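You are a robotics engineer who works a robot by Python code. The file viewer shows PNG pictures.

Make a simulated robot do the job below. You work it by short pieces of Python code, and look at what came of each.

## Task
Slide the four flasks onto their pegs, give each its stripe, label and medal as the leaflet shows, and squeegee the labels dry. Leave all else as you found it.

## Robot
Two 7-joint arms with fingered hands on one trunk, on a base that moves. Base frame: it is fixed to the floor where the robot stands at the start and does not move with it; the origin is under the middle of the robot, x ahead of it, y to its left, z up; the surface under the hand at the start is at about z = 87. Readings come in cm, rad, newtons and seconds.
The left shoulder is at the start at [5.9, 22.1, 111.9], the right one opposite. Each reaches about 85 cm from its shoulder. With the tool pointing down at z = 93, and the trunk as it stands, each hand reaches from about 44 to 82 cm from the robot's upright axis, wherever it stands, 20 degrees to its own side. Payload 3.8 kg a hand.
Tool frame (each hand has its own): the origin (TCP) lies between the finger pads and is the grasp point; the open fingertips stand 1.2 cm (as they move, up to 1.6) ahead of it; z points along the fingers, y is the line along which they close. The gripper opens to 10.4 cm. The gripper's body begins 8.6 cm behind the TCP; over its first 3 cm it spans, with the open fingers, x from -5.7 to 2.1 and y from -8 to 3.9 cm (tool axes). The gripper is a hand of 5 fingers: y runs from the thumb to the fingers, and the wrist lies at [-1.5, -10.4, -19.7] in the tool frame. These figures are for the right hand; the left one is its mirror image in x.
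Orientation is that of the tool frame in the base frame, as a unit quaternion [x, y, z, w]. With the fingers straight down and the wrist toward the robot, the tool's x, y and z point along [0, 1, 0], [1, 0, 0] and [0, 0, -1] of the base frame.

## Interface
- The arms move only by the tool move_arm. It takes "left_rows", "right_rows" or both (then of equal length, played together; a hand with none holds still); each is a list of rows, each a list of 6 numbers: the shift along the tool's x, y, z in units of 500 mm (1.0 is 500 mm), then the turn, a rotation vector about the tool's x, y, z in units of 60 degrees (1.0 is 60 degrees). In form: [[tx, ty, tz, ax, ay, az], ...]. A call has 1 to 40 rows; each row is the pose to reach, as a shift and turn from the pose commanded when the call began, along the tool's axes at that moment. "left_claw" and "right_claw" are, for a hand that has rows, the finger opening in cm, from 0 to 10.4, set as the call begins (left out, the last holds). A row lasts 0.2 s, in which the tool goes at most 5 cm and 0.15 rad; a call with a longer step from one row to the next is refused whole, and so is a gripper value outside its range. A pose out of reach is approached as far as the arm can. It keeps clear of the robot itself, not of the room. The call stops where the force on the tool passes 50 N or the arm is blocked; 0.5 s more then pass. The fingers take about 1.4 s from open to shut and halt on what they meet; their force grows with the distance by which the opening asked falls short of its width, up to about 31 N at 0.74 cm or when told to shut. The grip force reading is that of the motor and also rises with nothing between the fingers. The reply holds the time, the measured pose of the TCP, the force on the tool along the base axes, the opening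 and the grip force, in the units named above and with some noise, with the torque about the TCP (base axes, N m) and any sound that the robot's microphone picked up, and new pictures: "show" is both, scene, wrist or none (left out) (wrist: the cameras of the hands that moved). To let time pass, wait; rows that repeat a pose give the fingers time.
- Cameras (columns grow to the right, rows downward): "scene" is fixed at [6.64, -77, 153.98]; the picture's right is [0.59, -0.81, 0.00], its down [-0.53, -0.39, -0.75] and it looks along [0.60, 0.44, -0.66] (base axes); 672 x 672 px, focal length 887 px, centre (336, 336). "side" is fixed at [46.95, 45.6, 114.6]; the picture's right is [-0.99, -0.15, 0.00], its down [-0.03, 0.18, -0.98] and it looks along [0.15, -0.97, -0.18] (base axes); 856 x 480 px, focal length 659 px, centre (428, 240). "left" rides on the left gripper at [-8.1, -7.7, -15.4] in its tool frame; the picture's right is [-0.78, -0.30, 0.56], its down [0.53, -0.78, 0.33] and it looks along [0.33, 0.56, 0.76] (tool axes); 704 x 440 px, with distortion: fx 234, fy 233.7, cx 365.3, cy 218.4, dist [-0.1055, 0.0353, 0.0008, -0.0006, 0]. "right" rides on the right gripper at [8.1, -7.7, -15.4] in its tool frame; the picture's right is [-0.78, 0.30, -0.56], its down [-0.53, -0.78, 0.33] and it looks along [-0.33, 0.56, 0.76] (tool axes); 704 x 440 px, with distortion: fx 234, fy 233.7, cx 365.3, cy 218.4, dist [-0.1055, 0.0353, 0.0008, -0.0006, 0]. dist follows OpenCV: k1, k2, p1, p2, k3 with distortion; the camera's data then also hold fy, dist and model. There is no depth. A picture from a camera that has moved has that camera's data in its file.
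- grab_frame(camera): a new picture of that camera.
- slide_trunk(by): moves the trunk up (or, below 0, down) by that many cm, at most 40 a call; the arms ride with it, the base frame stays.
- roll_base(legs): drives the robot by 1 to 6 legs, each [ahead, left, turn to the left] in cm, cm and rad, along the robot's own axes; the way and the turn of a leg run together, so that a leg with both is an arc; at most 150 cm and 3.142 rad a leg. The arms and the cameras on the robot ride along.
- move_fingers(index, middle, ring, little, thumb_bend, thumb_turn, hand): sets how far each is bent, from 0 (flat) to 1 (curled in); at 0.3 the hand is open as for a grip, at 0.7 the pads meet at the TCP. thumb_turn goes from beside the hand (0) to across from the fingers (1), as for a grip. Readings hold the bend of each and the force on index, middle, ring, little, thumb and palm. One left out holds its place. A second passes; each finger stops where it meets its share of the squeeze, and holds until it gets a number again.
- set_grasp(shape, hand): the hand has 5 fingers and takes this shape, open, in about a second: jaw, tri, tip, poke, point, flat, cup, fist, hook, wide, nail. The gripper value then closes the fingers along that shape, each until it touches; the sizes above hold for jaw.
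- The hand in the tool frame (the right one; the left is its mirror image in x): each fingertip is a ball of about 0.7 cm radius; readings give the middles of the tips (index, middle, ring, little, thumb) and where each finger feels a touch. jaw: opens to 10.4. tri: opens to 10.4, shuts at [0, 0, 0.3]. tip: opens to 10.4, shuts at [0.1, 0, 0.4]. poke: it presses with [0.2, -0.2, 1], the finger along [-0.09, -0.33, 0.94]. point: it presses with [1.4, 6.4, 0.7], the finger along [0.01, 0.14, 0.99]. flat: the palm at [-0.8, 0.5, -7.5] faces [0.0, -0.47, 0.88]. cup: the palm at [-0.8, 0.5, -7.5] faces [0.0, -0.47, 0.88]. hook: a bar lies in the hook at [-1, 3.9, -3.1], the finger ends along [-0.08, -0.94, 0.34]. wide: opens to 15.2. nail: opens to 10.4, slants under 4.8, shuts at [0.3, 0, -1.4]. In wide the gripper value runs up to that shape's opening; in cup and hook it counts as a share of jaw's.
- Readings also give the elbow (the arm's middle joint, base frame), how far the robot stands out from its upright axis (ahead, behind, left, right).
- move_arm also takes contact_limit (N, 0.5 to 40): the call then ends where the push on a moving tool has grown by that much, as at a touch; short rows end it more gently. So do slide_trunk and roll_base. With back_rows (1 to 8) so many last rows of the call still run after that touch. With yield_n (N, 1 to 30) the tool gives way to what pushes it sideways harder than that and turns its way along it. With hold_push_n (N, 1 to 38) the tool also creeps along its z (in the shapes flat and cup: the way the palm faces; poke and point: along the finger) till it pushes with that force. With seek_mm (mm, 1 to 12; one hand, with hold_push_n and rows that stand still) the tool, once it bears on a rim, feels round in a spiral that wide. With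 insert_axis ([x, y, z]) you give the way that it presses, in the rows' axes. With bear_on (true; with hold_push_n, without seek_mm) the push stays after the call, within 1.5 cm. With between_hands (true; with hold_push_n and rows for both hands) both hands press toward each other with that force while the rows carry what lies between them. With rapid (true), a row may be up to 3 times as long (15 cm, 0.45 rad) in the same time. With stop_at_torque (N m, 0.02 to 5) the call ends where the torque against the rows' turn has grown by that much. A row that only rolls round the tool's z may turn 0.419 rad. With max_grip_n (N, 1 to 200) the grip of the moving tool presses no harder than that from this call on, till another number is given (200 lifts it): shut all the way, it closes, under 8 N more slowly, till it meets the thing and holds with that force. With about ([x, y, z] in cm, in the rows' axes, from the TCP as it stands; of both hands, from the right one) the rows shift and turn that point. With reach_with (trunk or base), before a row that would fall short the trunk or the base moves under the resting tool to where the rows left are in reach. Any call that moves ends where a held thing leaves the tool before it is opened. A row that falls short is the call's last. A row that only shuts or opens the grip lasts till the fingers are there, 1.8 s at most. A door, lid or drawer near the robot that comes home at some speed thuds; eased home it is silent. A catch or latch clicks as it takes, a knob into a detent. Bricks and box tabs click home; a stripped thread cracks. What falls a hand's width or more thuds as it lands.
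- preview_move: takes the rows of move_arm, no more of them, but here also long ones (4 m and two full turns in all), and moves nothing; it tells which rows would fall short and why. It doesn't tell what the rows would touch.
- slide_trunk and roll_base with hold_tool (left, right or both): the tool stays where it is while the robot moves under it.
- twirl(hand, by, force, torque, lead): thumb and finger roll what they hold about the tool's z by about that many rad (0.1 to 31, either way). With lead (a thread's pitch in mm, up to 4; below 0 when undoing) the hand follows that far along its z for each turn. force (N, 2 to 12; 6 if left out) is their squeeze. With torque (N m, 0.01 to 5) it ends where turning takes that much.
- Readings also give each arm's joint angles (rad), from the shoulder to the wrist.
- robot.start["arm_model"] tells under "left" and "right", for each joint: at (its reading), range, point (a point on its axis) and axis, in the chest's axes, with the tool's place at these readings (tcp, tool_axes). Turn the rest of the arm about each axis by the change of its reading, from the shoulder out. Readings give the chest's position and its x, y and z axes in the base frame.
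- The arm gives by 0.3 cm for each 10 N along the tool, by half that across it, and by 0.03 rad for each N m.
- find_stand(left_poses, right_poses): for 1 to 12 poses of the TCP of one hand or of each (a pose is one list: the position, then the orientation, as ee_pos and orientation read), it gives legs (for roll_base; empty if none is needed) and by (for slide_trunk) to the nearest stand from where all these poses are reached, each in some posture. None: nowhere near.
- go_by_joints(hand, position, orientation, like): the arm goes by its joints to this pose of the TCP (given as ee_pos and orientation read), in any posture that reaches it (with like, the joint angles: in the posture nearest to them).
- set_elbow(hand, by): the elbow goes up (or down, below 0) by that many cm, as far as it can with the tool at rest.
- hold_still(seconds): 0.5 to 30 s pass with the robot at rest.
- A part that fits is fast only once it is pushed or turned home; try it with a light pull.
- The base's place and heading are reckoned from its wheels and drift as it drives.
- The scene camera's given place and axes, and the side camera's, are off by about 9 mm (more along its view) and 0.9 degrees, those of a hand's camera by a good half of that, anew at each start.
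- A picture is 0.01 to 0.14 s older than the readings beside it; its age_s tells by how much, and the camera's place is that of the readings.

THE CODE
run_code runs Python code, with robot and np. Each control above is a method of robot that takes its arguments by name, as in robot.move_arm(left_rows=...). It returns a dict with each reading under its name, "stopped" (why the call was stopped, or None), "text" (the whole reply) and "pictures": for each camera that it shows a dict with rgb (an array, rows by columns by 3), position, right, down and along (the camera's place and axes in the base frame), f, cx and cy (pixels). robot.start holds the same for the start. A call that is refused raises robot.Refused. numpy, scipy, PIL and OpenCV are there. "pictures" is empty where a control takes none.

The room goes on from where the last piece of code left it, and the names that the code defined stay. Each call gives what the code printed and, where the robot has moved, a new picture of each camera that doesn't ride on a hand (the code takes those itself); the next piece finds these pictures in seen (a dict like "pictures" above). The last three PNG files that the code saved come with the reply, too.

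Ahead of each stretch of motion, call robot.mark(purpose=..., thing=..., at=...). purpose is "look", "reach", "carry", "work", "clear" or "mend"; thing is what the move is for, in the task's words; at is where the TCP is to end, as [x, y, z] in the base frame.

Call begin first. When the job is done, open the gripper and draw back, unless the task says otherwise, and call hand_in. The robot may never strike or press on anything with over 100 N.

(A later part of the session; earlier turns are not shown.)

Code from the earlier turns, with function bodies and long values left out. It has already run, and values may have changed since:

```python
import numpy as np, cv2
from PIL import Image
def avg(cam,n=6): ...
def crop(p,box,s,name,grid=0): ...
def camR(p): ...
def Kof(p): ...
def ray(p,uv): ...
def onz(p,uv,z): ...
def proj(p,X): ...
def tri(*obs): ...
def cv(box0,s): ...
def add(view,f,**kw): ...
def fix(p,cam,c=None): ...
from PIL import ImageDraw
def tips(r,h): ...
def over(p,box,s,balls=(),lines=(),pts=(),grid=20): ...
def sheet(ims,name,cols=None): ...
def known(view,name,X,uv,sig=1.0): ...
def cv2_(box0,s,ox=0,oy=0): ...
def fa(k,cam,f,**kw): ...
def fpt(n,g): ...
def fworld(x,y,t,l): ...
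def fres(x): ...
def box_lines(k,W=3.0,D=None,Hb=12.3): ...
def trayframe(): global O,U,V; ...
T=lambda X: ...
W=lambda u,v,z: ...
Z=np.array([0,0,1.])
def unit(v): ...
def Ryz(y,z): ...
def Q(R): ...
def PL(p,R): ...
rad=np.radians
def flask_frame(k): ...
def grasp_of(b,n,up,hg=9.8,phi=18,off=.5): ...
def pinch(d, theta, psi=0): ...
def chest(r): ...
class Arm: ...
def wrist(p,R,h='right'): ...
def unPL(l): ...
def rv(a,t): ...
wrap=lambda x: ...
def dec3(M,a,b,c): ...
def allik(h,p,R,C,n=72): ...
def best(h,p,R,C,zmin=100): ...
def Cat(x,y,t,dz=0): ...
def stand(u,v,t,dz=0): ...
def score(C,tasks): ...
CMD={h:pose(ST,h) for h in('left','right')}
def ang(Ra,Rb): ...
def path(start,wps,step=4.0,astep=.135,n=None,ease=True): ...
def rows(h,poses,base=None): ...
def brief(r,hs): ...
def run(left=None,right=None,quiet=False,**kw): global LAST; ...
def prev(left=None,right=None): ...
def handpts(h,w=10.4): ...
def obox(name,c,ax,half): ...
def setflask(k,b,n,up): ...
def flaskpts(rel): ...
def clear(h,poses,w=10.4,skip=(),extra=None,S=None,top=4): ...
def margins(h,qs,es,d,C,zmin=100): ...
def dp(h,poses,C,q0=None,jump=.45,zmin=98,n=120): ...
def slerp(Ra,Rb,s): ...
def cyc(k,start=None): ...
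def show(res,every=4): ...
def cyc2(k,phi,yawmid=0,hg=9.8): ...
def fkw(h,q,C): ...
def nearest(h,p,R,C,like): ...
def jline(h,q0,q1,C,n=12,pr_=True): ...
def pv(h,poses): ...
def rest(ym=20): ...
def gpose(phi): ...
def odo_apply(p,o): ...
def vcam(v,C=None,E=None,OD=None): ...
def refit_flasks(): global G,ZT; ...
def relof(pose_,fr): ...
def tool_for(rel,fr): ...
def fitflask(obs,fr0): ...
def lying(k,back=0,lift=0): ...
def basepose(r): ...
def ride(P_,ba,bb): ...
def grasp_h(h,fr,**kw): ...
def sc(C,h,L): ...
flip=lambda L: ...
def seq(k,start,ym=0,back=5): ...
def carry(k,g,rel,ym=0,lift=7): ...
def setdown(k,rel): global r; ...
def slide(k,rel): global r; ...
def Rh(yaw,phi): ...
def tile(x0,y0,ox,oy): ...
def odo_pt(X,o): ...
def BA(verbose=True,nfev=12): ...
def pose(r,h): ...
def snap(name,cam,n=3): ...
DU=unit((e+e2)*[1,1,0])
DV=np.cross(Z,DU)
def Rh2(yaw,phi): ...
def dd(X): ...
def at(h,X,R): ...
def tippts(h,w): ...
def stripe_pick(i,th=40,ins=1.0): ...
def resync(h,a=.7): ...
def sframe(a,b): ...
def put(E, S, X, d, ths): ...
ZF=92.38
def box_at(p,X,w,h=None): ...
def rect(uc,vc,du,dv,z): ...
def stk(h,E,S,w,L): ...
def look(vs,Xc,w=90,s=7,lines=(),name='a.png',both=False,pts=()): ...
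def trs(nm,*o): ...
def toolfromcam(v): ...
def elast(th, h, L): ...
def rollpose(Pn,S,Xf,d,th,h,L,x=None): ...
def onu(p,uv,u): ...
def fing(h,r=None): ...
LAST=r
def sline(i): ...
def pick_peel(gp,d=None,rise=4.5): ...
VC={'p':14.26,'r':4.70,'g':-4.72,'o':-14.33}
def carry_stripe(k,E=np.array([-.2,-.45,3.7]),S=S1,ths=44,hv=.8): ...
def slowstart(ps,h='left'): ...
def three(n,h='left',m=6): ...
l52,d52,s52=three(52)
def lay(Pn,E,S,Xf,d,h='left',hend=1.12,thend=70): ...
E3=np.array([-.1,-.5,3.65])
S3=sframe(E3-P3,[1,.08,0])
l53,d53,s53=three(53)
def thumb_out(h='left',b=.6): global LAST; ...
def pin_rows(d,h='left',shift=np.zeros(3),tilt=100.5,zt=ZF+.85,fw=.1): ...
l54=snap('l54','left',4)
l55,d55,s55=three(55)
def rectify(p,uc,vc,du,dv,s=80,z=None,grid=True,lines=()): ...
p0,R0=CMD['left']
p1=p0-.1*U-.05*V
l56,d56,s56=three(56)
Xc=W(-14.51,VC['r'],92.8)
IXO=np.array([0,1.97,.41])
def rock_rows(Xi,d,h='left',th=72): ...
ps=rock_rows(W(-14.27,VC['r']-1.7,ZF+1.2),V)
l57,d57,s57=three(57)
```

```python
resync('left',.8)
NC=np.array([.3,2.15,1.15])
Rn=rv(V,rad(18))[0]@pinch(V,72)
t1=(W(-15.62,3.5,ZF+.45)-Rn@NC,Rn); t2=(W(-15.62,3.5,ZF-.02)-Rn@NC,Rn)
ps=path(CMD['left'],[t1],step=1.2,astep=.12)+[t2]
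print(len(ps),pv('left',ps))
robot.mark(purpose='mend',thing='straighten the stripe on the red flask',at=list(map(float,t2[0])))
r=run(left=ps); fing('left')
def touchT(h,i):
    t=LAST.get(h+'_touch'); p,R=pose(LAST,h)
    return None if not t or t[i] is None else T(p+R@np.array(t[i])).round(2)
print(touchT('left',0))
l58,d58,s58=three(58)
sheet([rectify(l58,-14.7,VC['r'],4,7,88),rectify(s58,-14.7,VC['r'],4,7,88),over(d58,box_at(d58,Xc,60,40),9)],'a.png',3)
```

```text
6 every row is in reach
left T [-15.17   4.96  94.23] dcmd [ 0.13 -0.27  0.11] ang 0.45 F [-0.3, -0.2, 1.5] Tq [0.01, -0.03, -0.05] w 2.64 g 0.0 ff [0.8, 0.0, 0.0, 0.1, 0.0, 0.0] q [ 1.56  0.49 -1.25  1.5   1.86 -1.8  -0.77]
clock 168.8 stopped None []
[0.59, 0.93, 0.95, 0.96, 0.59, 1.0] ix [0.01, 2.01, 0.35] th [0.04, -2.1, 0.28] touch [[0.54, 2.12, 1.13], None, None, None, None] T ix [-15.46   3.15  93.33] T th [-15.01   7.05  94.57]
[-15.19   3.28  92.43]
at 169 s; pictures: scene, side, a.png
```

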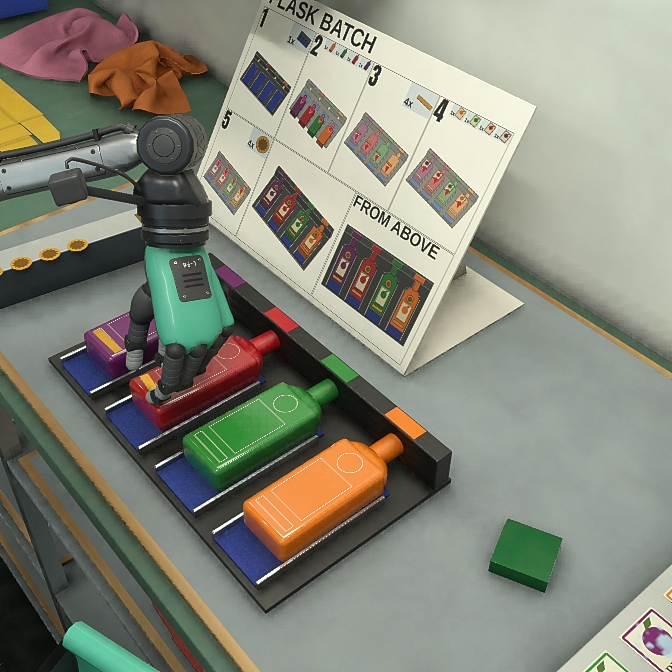

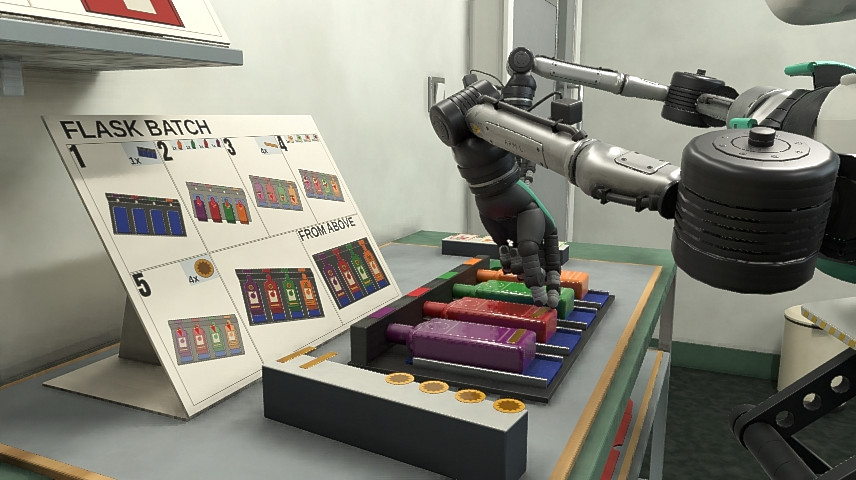

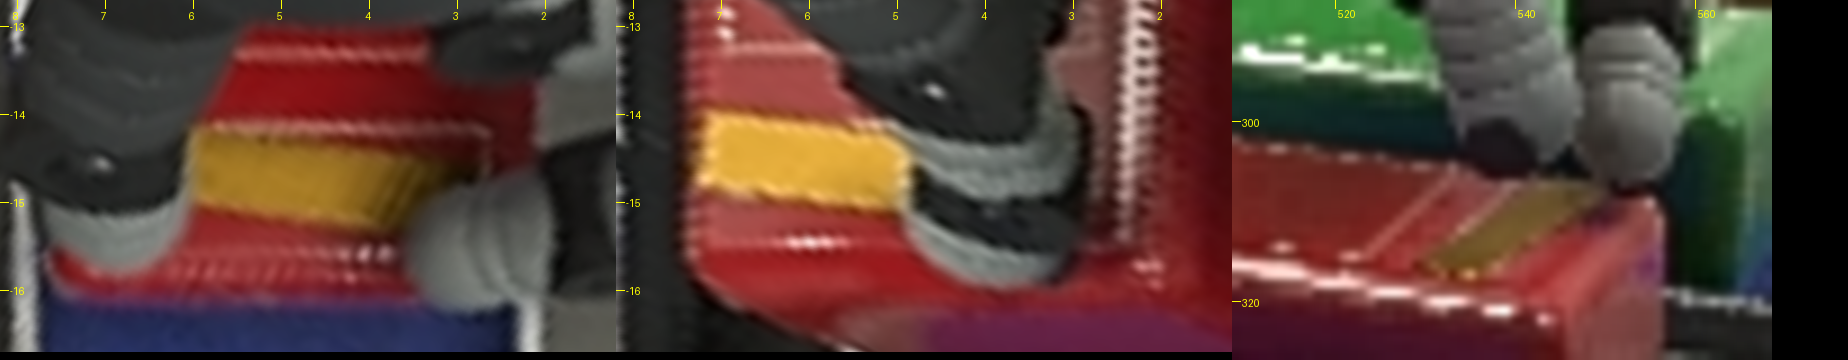

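```python
p0,R0=CMD['left']
r=run(left=[(p0+.2*U-.05*Z,R0),(p0+.5*U-.05*Z,R0)]); fing('left'); print(touchT('left',0))
l59,d59,s59=three(59)
sheet([rectify(l59,-14.7,VC['r'],4,7,88),rectify(s59,-14.7,VC['r'],4,7,88),over(d59,box_at(d59,Xc,60,40),9)],'a.png',3)
```

```text
left T [-14.83   5.09  94.24] dcmd [ 0.   -0.11  0.17] ang 0.45 F [-1.6, -0.2, 1.5] Tq [-0.02, 0.02, -0.01] w 2.65 g 0.1 ff [1.1, 0.0, 0.1, 0.1, 0.1, 0.1] q [ 1.57  0.48 -1.26  1.48  1.86 -1.8  -0.78]
clock 169.5 stopped None []
[0.59, 0.93, 0.95, 0.96, 0.59, 1.0] ix [0.01, 2.01, 0.35] th [0.04, -2.1, 0.28] touch [[0.53, 2.14, 1.13], None, None, None, None] T ix [-15.12   3.28  93.34] T th [-14.67   7.17  94.58]
[-14.87   3.39  92.44]
at 170 s; pictures: scene, side, a.png
```

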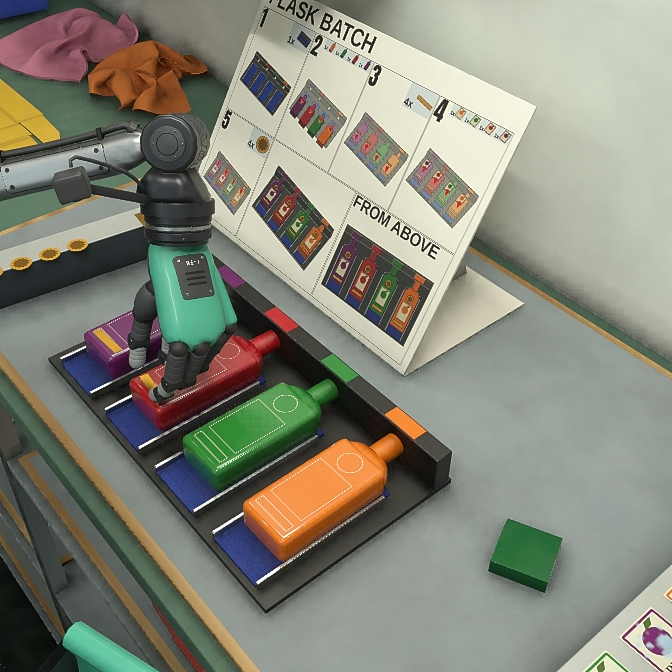

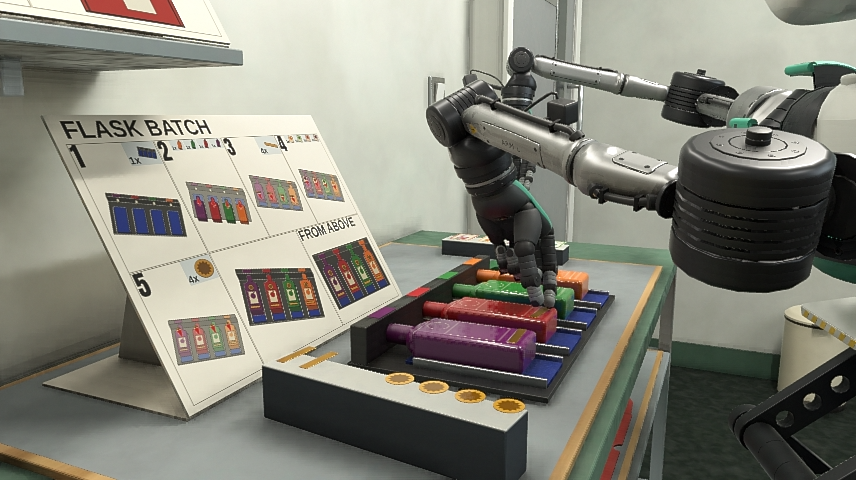

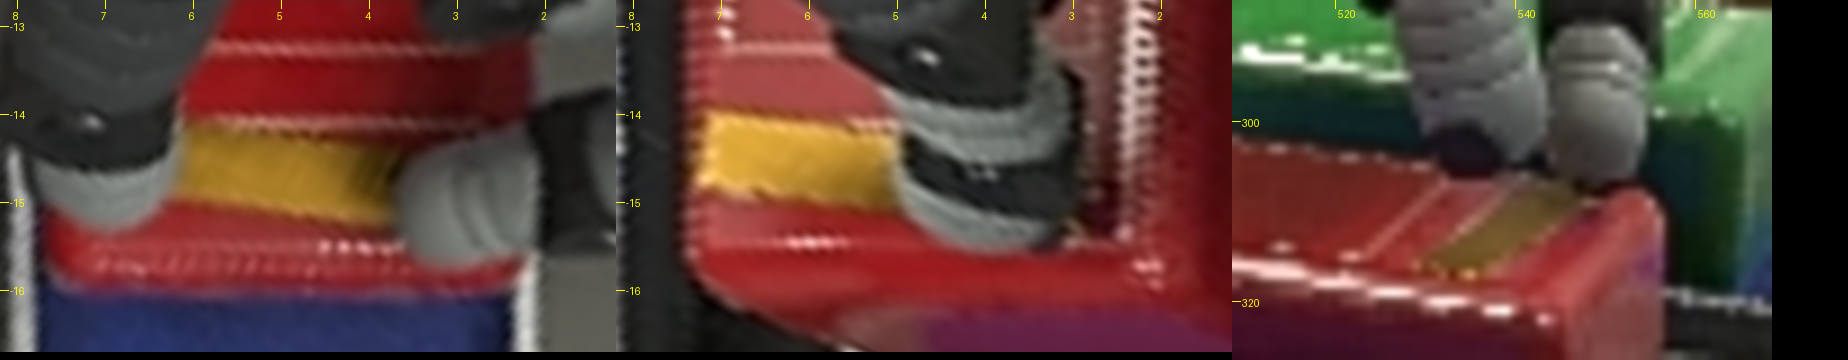

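```python
p0,R0=CMD['left']; p1=p0-.8*U+.2*V
r=run(left=[(p0+.35*Z-.2*U,R0),(p1+.3*Z,R0),(p1-.08*Z,R0)]); fing('left'); print(touchT('left',0))
l60=snap('l60','left',4)
r=run(left=[(p1-.08*Z+.25*U,R0),(p1-.08*Z+.5*U,R0),(p1-.08*Z+.7*U,R0)]); fing('left'); print(touchT('left',0))
l61,d61,s61=three(61)
sheet([rectify(l60,-14.7,VC['r'],4,7,88),rectify(l61,-14.7,VC['r'],4,7,88),rectify(s61,-14.7,VC['r'],4,7,88)],'a.png',3)
```

```text
left T [-15.73   5.27  94.12] dcmd [-0.1  -0.1   0.13] ang 0.45 F [-1.4, -0.7, 3.2] Tq [-0.04, 0.03, 0.04] w 2.68 g 0.1 ff [2.2, 0.1, 0.0, 0.0, 0.0, 0.0] q [ 1.55  0.5  -1.25  1.52  1.86 -1.8  -0.77]
clock 170.5 stopped None []
[0.6, 0.93, 0.95, 0.96, 0.59, 1.0] ix [0.01, 2.01, 0.35] th [0.04, -2.1, 0.28] touch [[0.52, 2.07, 1.1], None, None, None, None] T ix [-16.02   3.46  93.22] T th [-15.57   7.35  94.46]
[-15.76   3.63  92.37]
left T [-15.12   5.27  94.12] dcmd [-0.18 -0.08  0.13] ang 0.58 F [-5.3, 2.3, 2.0] Tq [-0.02, 0.09, -0.09] w 2.62 g 0.1 ff [5.9, 0.1, 0.0, 0.0, 0.0, 0.0] q [ 1.58  0.49 -1.28  1.49  1.88 -1.8  -0.79]
clock 171.4 stopped None []
[0.59, 0.93, 0.95, 0.96, 0.6, 1.0] ix [-0.08, 1.97, 0.41] th [0.04, -2.1, 0.28] touch [[0.34, 2.1, 1.14], None, None, None, None] T ix [-15.52   3.52  93.21] T th [-14.95   7.35  94.46]
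[-15.35   3.61  92.38]
at 171 s; pictures: scene, side, a.png
```

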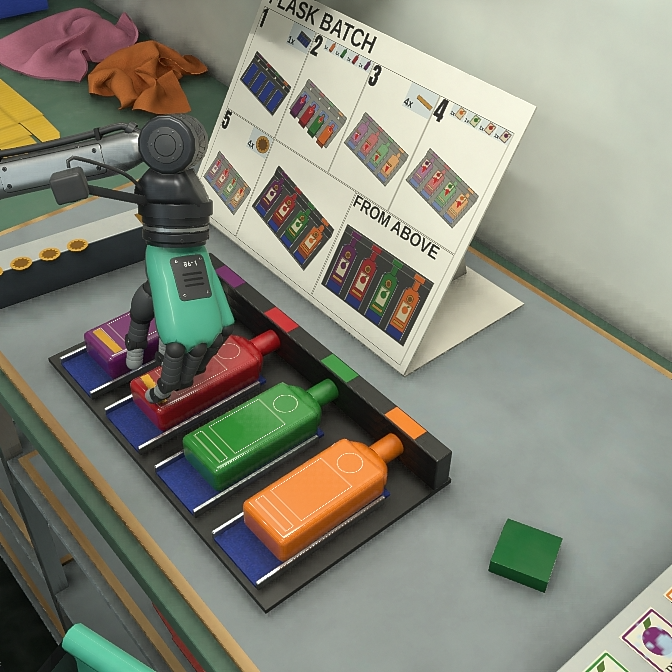

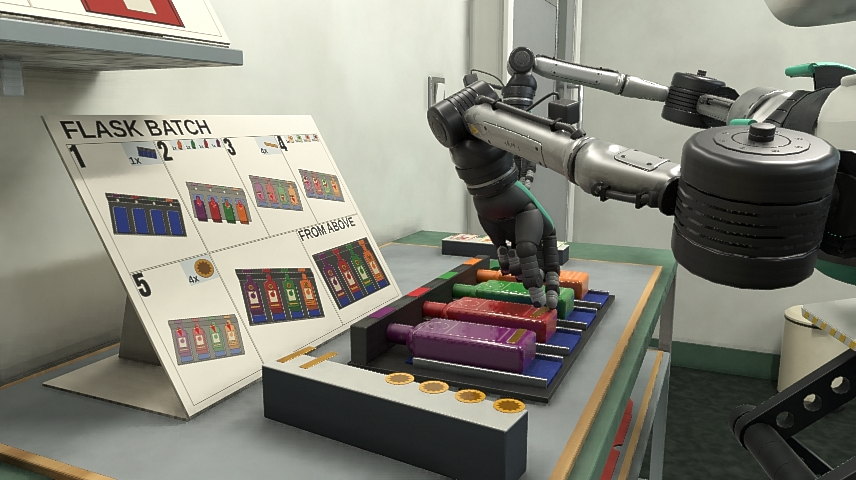

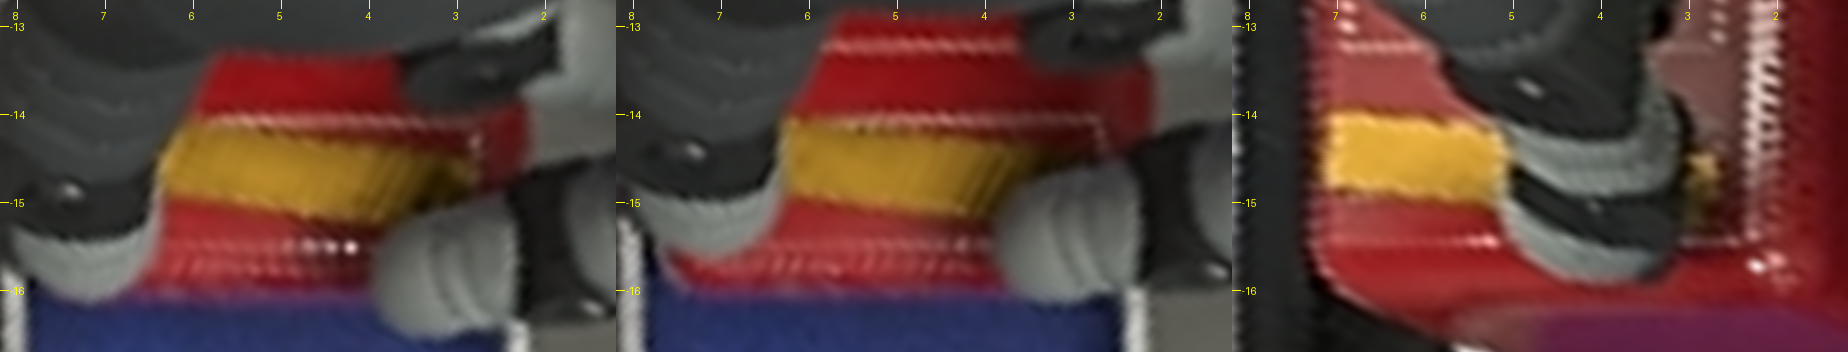

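```python
p0,R0=CMD['left']
r=run(left=[(p0+.12*U,R0),(p0+.22*U,R0)]); fing('left'); print(touchT('left',0))
l62,d62,s62=three(62)
sheet([rectify(l61,-14.7,VC['r'],4,7,88),rectify(l62,-14.7,VC['r'],4,7,88),rectify(s62,-14.7,VC['r'],4,7,88)],'a.png',3)
```

```text
left T [-14.64   5.33  94.14] dcmd [ 0.09 -0.09  0.15] ang 0.59 F [-1.4, 0.8, 2.4] Tq [0.0, 0.05, -0.02] w 2.61 g 0.0 ff [2.3, 0.0, 0.0, 0.0, 0.1, 0.0] q [ 1.58  0.48 -1.28  1.47  1.87 -1.8  -0.79]
clock 172.2 stopped None []
[0.6, 0.93, 0.95, 0.96, 0.6, 1.0] ix [-0.01, 1.94, 0.46] th [0.04, -2.1, 0.28] touch [[0.58, 1.98, 1.16], None, None, None, None] T ix [-14.98   3.62  93.17] T th [-14.47   7.41  94.47]
[-14.62   3.79  92.34]
at 172 s; pictures: scene, side, a.png
```

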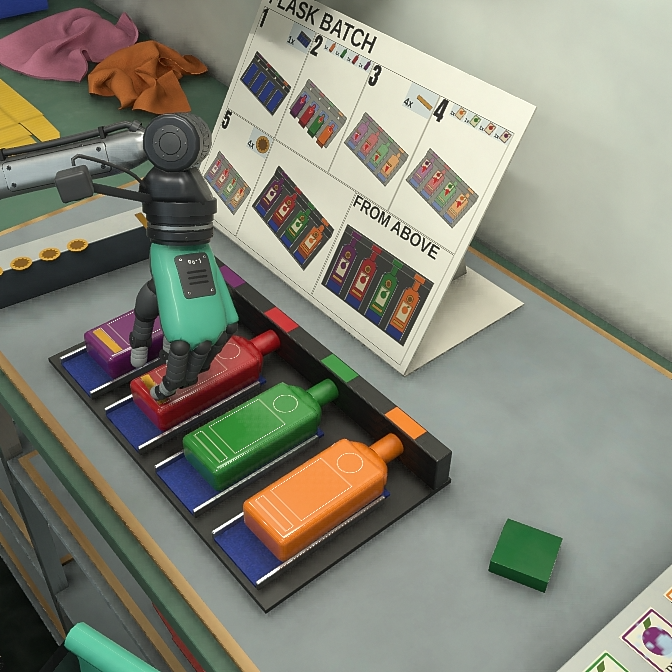

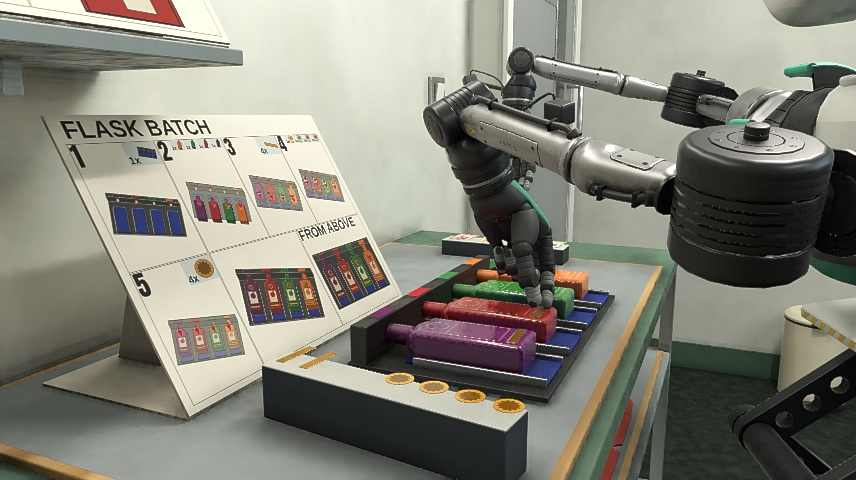

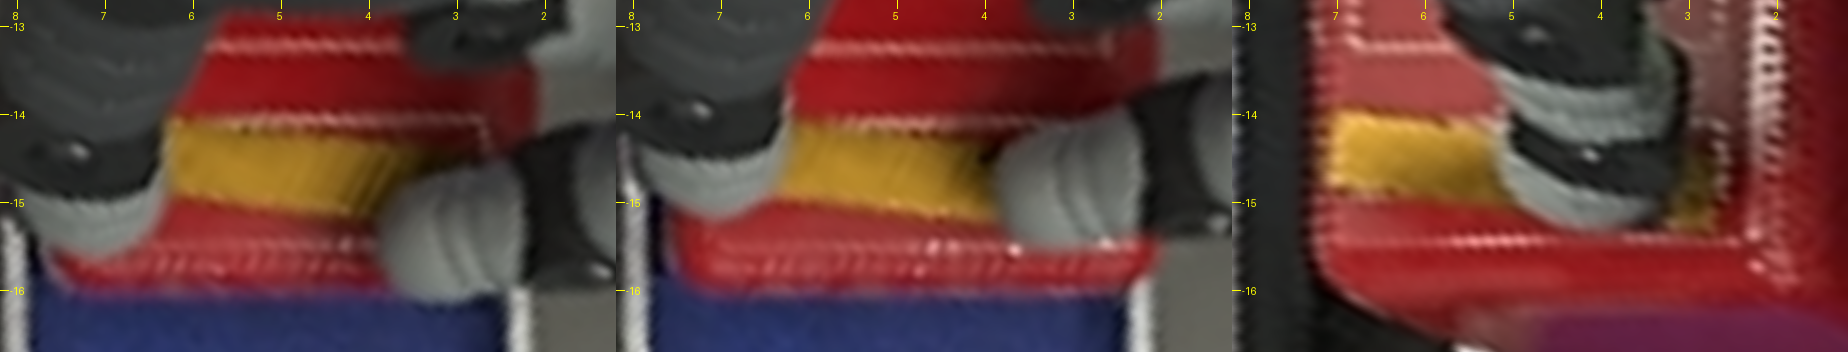

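```python
p0,R0=CMD['left']; p1=p0-.15*Z
robot.mark(purpose='work',thing='rub the stripe down on the red flask',at=list(map(float,p1+2.8*V)))
r=run(left=[(p1-.3*V-.15*U,R0),(p1+.4*V-.1*U,R0),(p1+1.2*V-.03*U,R0),(p1+2.0*V+.05*U,R0),(p1+2.7*V+.1*U,R0)]); fing('left'); print(touchT('left',0))
gp=stripe_pick(2,40,.95); hi=(gp[0]-3*DV+3.2*Z,gp[1]); pre=(gp[0]-1.6*DV+.15*Z,gp[1])
p0,R0=CMD['left']
ps=path(CMD['left'],[(p0+2.2*Z+1.2*V+.3*U,slerp(R0,gp[1],.1)),(W(-6,19,98),slerp(R0,gp[1],.8)),hi,pre],step=4)
print(T(gp[0]),len(ps)); clear('left',ps+[gp],S=tippts('left',2.4)); print(pv('left',ps+[gp]))
```

```text
(resynced left )
left T [-14.65   7.24  94.5 ] dcmd [0. 0. 0.] ang 0.0 F [-4.7, -9.8, 12.7] Tq [-0.57, 0.22, -0.04] w 3.07 g 0.0 ff [18.0, 0.1, 0.0, 0.0, 0.0, 0.0] q [ 1.58  0.52 -1.25  1.46  1.88 -1.82 -0.85]
clock 173.7 stopped None []
[0.5, 0.93, 0.95, 0.96, 0.6, 1.0] ix [0.11, 3.07, 0.52] th [0.04, -2.1, 0.28] touch [[0.52, 3.3, 1.22], None, None, None, None] T ix [-15.     4.45  93.17] T th [-14.48   9.33  94.79]
[-14.83   4.42  92.34]
[-1.08 27.71 93.21] 9
clear left 10 rows [(0.61, 'wall', 8, (2.6, 3.0, -5.5)), (0.85, 'disp', 9, (-0.0, -1.9, 0.3)), (2.36, 'fr', 0, (-0.0, 1.9, 0.4)), (2.44, 'fp', 8, (-0.6, 3.4, -7.0))]
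every row is in reach
at 174 s; pictures: scene, side
```

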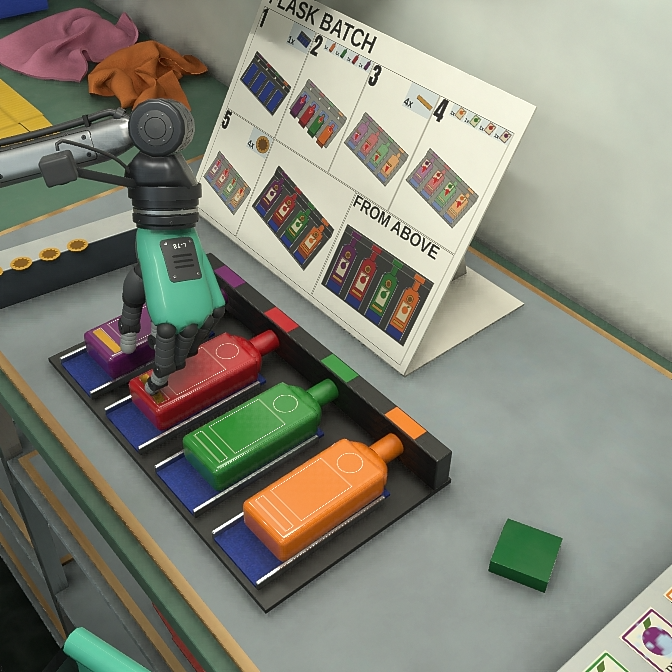

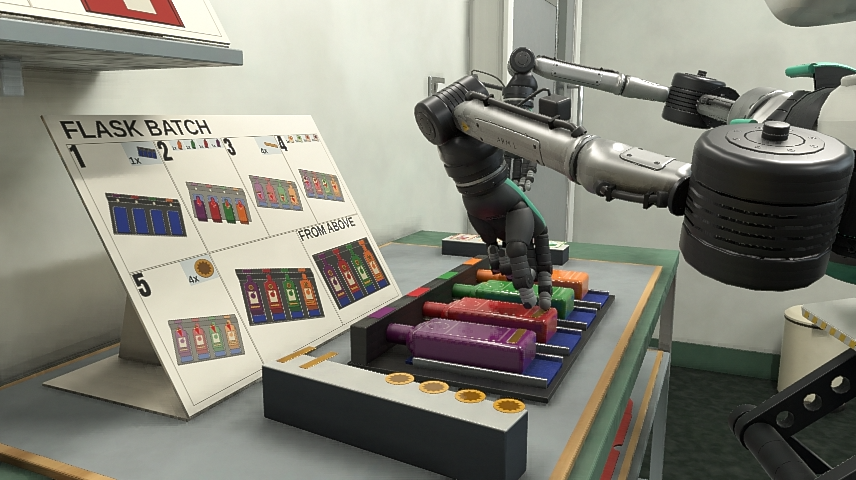

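```python
CMD['left']=(p1+2.7*V+.1*U,Rn); p0,R0=CMD['left']
ps=[(p0-1.2*V+.7*Z,R0),(p0-1.3*V+1.8*Z,R0)]
ps+=path(ps[-1],[(p0+1.2*V+3*Z+.5*U,slerp(R0,gp[1],.15)),(W(-6,19,98),slerp(R0,gp[1],.8)),hi,pre],step=4)
robot.mark(purpose='reach',thing='stripe for the green flask',at=list(map(float,gp[0])))
r=run(left=ps,left_claw=2.4); fing('left')
l63,d63,s63=three(63,m=8)
tp_=tips(LAST,'left'); Xc=gp[0]
ims=[over(p,box_at(p,Xc,90),7,balls=[(tp_[0],.7),(tp_[4],.7)],lines=[sline(2)]) for p in (l63,d63)]+[rectify(s63,-12.2,VC['r'],7,7,88)]
sheet(ims,'a.png')
```

```text
left T [-1.29 25.83 93.31] dcmd [-0.08 -0.28 -0.05] ang 0.31 F [0.1, 0.5, -0.3] Tq [0.02, -0.02, 0.01] w 2.42 g 0.0 ff [0.0, 0.0, 0.0, 0.0, 0.0, 0.0] q [ 1.8   0.42 -1.61  1.05  1.4  -1.62 -1.41]
clock 176.5 stopped None []
[0.6, 0.93, 0.95, 0.96, 0.61, 1.0] ix [0.01, 1.93, 0.41] th [0.03, -2.02, 0.3] touch None T ix [-1.4  24.91 91.57] T th [-1.06 27.34 94.66]
at 176 s; pictures: scene, side, a.png
```

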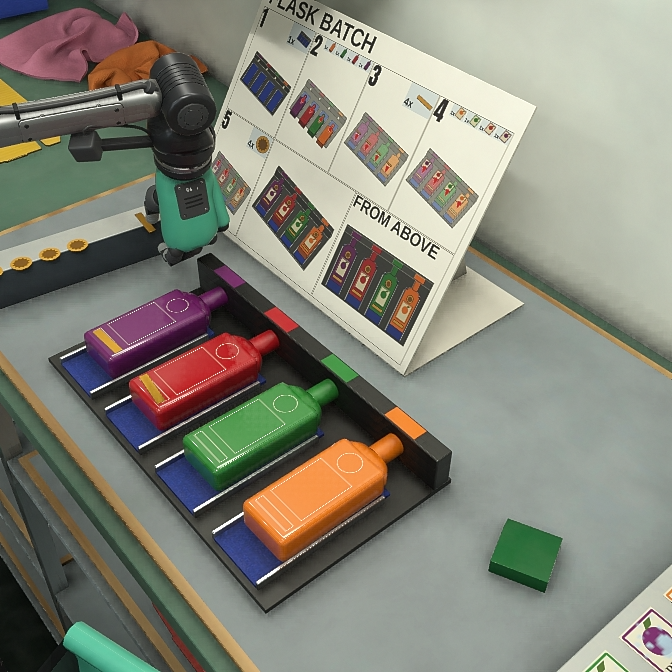

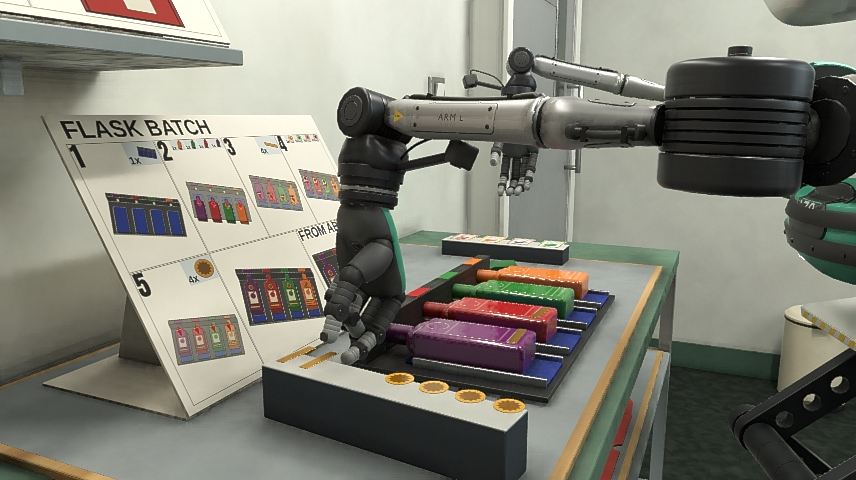

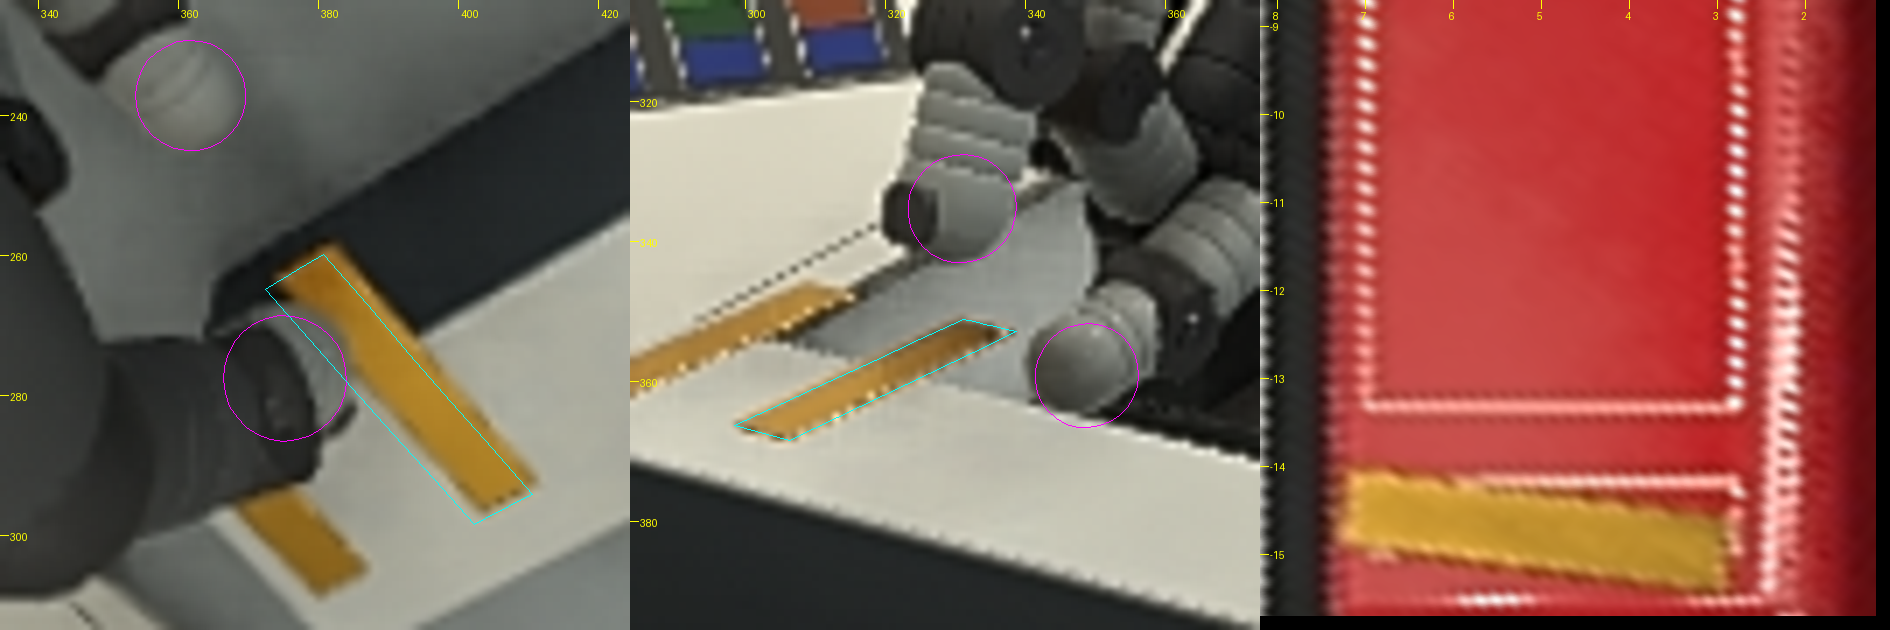

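```python
gp=(gp[0]-.1*DU,gp[1])
r=pick_peel(gp)
sheet([rectify(s63,-10,VC['g'],12,7,50),rectify(s63,-10,VC['o'],12,7,50),rectify(s63,-10,VC['p'],12,7,50)],'b.png')
ps,tp=carry_stripe('g',E=E3,S=S3)
robot.mark(purpose='carry',thing='stripe for the green flask',at=list(map(float,tp[0])))
r=run(left=slowstart(ps)); fing('left')
l64,d64,s64=three(64)
fl,fd,fs_=look((l64,d64,s64),W(-14.51,VC['g']+.7,93.2),70,9,lines=[rect(-14.51,VC['g'],.82,4.25,ZF),stk('left',E3,S3,.9,4.4)],both=True)
```

```text
left T [-1.19 27.86 93.19] dcmd [ 0.03  0.13 -0.02] ang 0.43 F [0.6, 1.8, 1.9] Tq [0.01, -0.01, 0.01] w 0.0 g 5.8 ff [0.8, 0.0, 0.1, 0.0, 6.0, 0.0] q [ 1.8   0.43 -1.61  1.01  1.4  -1.61 -1.45]
clock 178.9 stopped None []
[0.7, 0.94, 0.96, 0.97, 0.7, 1.0] ix [-0.18, 0.48, 0.41] th [0.06, -0.68, 0.34] touch [[-0.21, -0.09, 0.21], None, None, None, [0.03, -0.17, 0.53]] T ix [-1.37 27.88 92.56] T th [-1.04 28.54 93.49]
clear left 9 rows [(0.81, 'fg', 8, (-0.1, -0.5, 3.6)), (2.72, 'fr', 6, (-0.1, -0.5, 3.6)), (3.35, 'fo', 8, (-0.5, 3.3, -4.6)), (3.43, 'fp', 3, (-0.1, -0.5, 3.6))]
12 every row is in reach
left T [-14.34  -5.26  95.51] dcmd [ 0.08  0.1  -0.03] ang 0.11 F [-0.1, 0.1, 0.5] Tq [0.02, -0.01, -0.01] w 0.0 g 6.2 ff [4.3, 0.0, 0.0, 0.0, 4.8, 0.0] q [ 1.84  0.17 -1.51  1.66  1.58 -1.72 -0.35]
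clock 182.3 stopped None []
[0.7, 1.0, 1.0, 1.0, 0.7, 1.0] ix [-0.18, 0.48, 0.41] th [-0.06, -0.54, 0.34] touch [[-0.04, 0.0, 0.32], None, None, None, [-0.12, 0.02, 0.33]] T ix [-14.48  -5.34  94.87] T th [-14.44  -4.63  95.63]
at 182 s; pictures: scene, side, b.png, a.png
```

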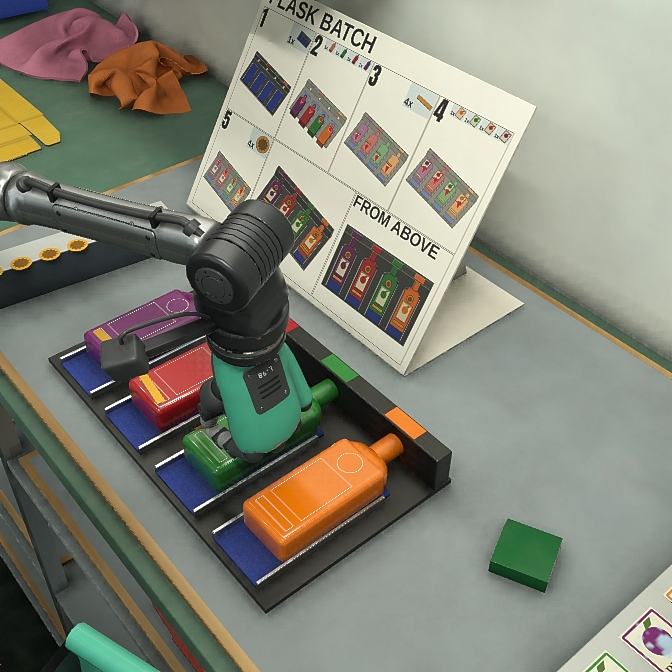

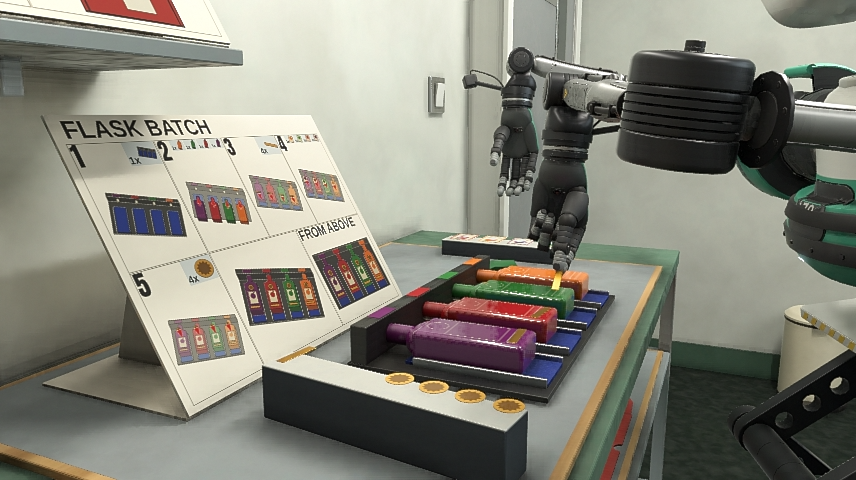

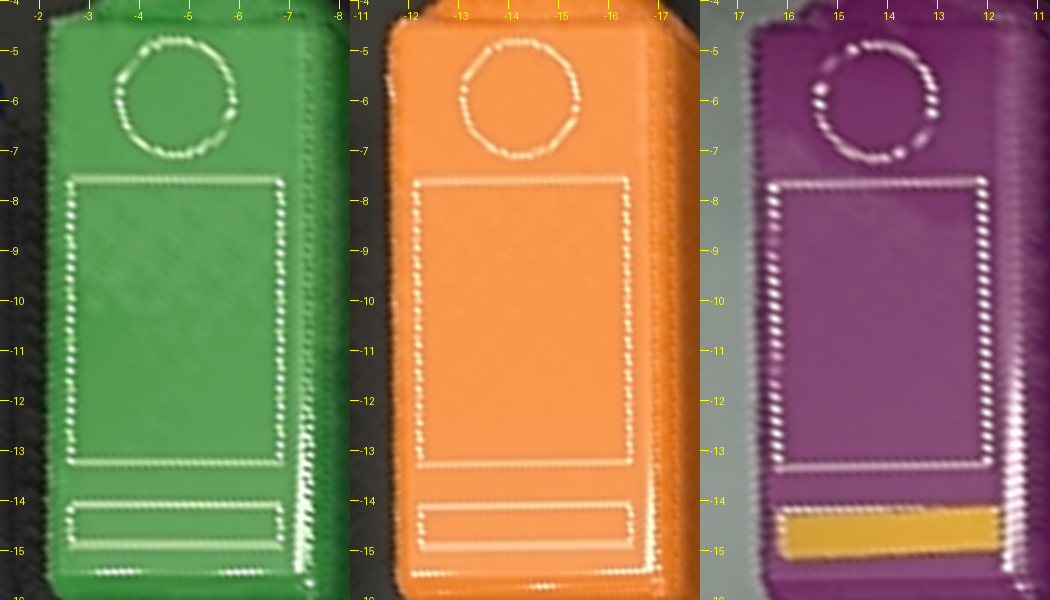

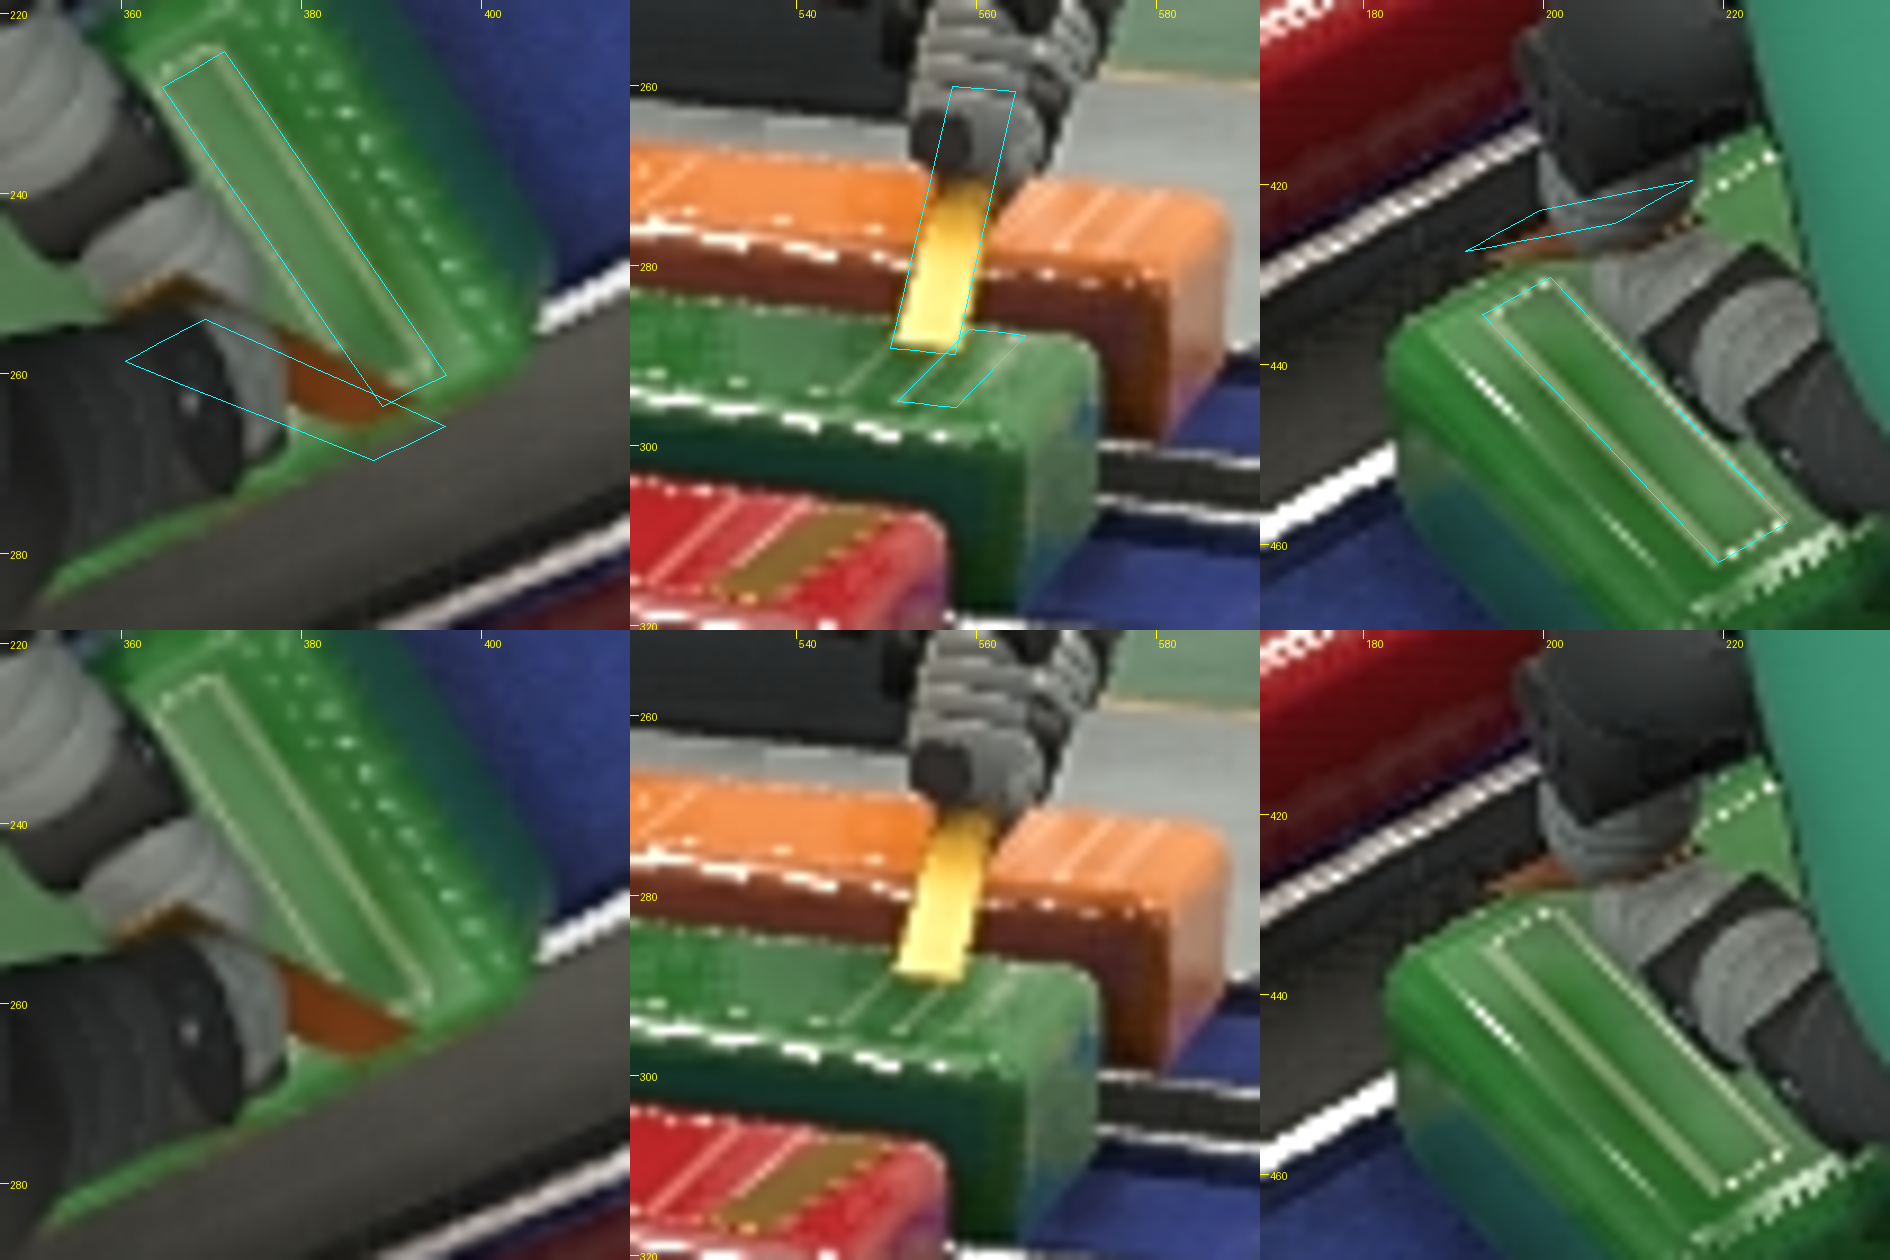

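```python
pL,RL=pose(LAST,'left')
A_=trs('far-u',(l64,fl(412+12,1027+8)),(d64,fd(962,982)),(s64,fs_(1487,890)))
B_=trs('far+u',(l64,fl(355+12,1055+8)),(d64,fd(895,973)))
P4=np.array([-.08,.01,.33]); E4=RL.T@((A_+B_)/2-pL); print(E4,np.linalg.norm(E4-P4))
S4=sframe(E4-P4,[1,.08,0])
ps=lay(P4,E4,S4,W(-14.52,VC['g']+2.15,ZF),V,hend=1.1)
print([T(p).round(2).tolist() for p,R in [CMD['left']]+ps],[round(ang(a[1],b[1]),3) for a,b in zip([CMD['left']]+ps,ps)])
r=run(left=ps); fing('left')
l65,d65,s65=three(65)
sheet([rectify(l65,-14.2,VC['g'],4,7,130),rectify(s65,-14.2,VC['g'],4,7,130)],'a.png')
```

```text
far-u [-14.88  -2.71  93.18] [-0.52 -0.32  3.44] [[0.3, 0.1], [-0.5, -0.3], [-0.2, 0.7]]
far+u [-14.06  -2.69  93.15] [ 0.29 -0.24  3.47] [[-0.5, 0.4], [0.4, 0.2]]
[-0.12 -0.28  3.46] 3.1401858189615184
[[-14.39, -5.37, 95.54], [-14.45, -5.13, 94.82], [-14.45, -5.29, 94.51], [-14.45, -5.41, 94.22], [-14.45, -5.43, 94.0], [-14.45, -5.38, 93.86], [-14.45, -5.35, 93.8]] [0.015, 0.059, 0.114, 0.134, 0.124, 0.064]
left T [-14.42  -5.18  93.81] dcmd [0.07 0.15 0.01] ang 0.2 F [0.9, 0.4, 0.0] Tq [0.02, 0.01, -0.02] w 0.0 g 6.0 ff [4.2, 0.0, 0.1, 0.0, 4.7, 0.0] q [ 1.62  0.47 -1.34  1.82  1.66 -1.4  -0.5 ]
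clock 183.8 stopped None []
[0.7, 1.0, 1.0, 1.0, 0.7, 1.0] ix [-0.18, 0.48, 0.41] th [-0.06, -0.54, 0.34] touch [[-0.16, 0.02, 0.33], None, None, None, [-0.08, 0.03, 0.26]] T ix [-14.55  -5.56  93.29] T th [-14.51  -4.58  93.61]
at 184 s; pictures: scene, side, a.png
```

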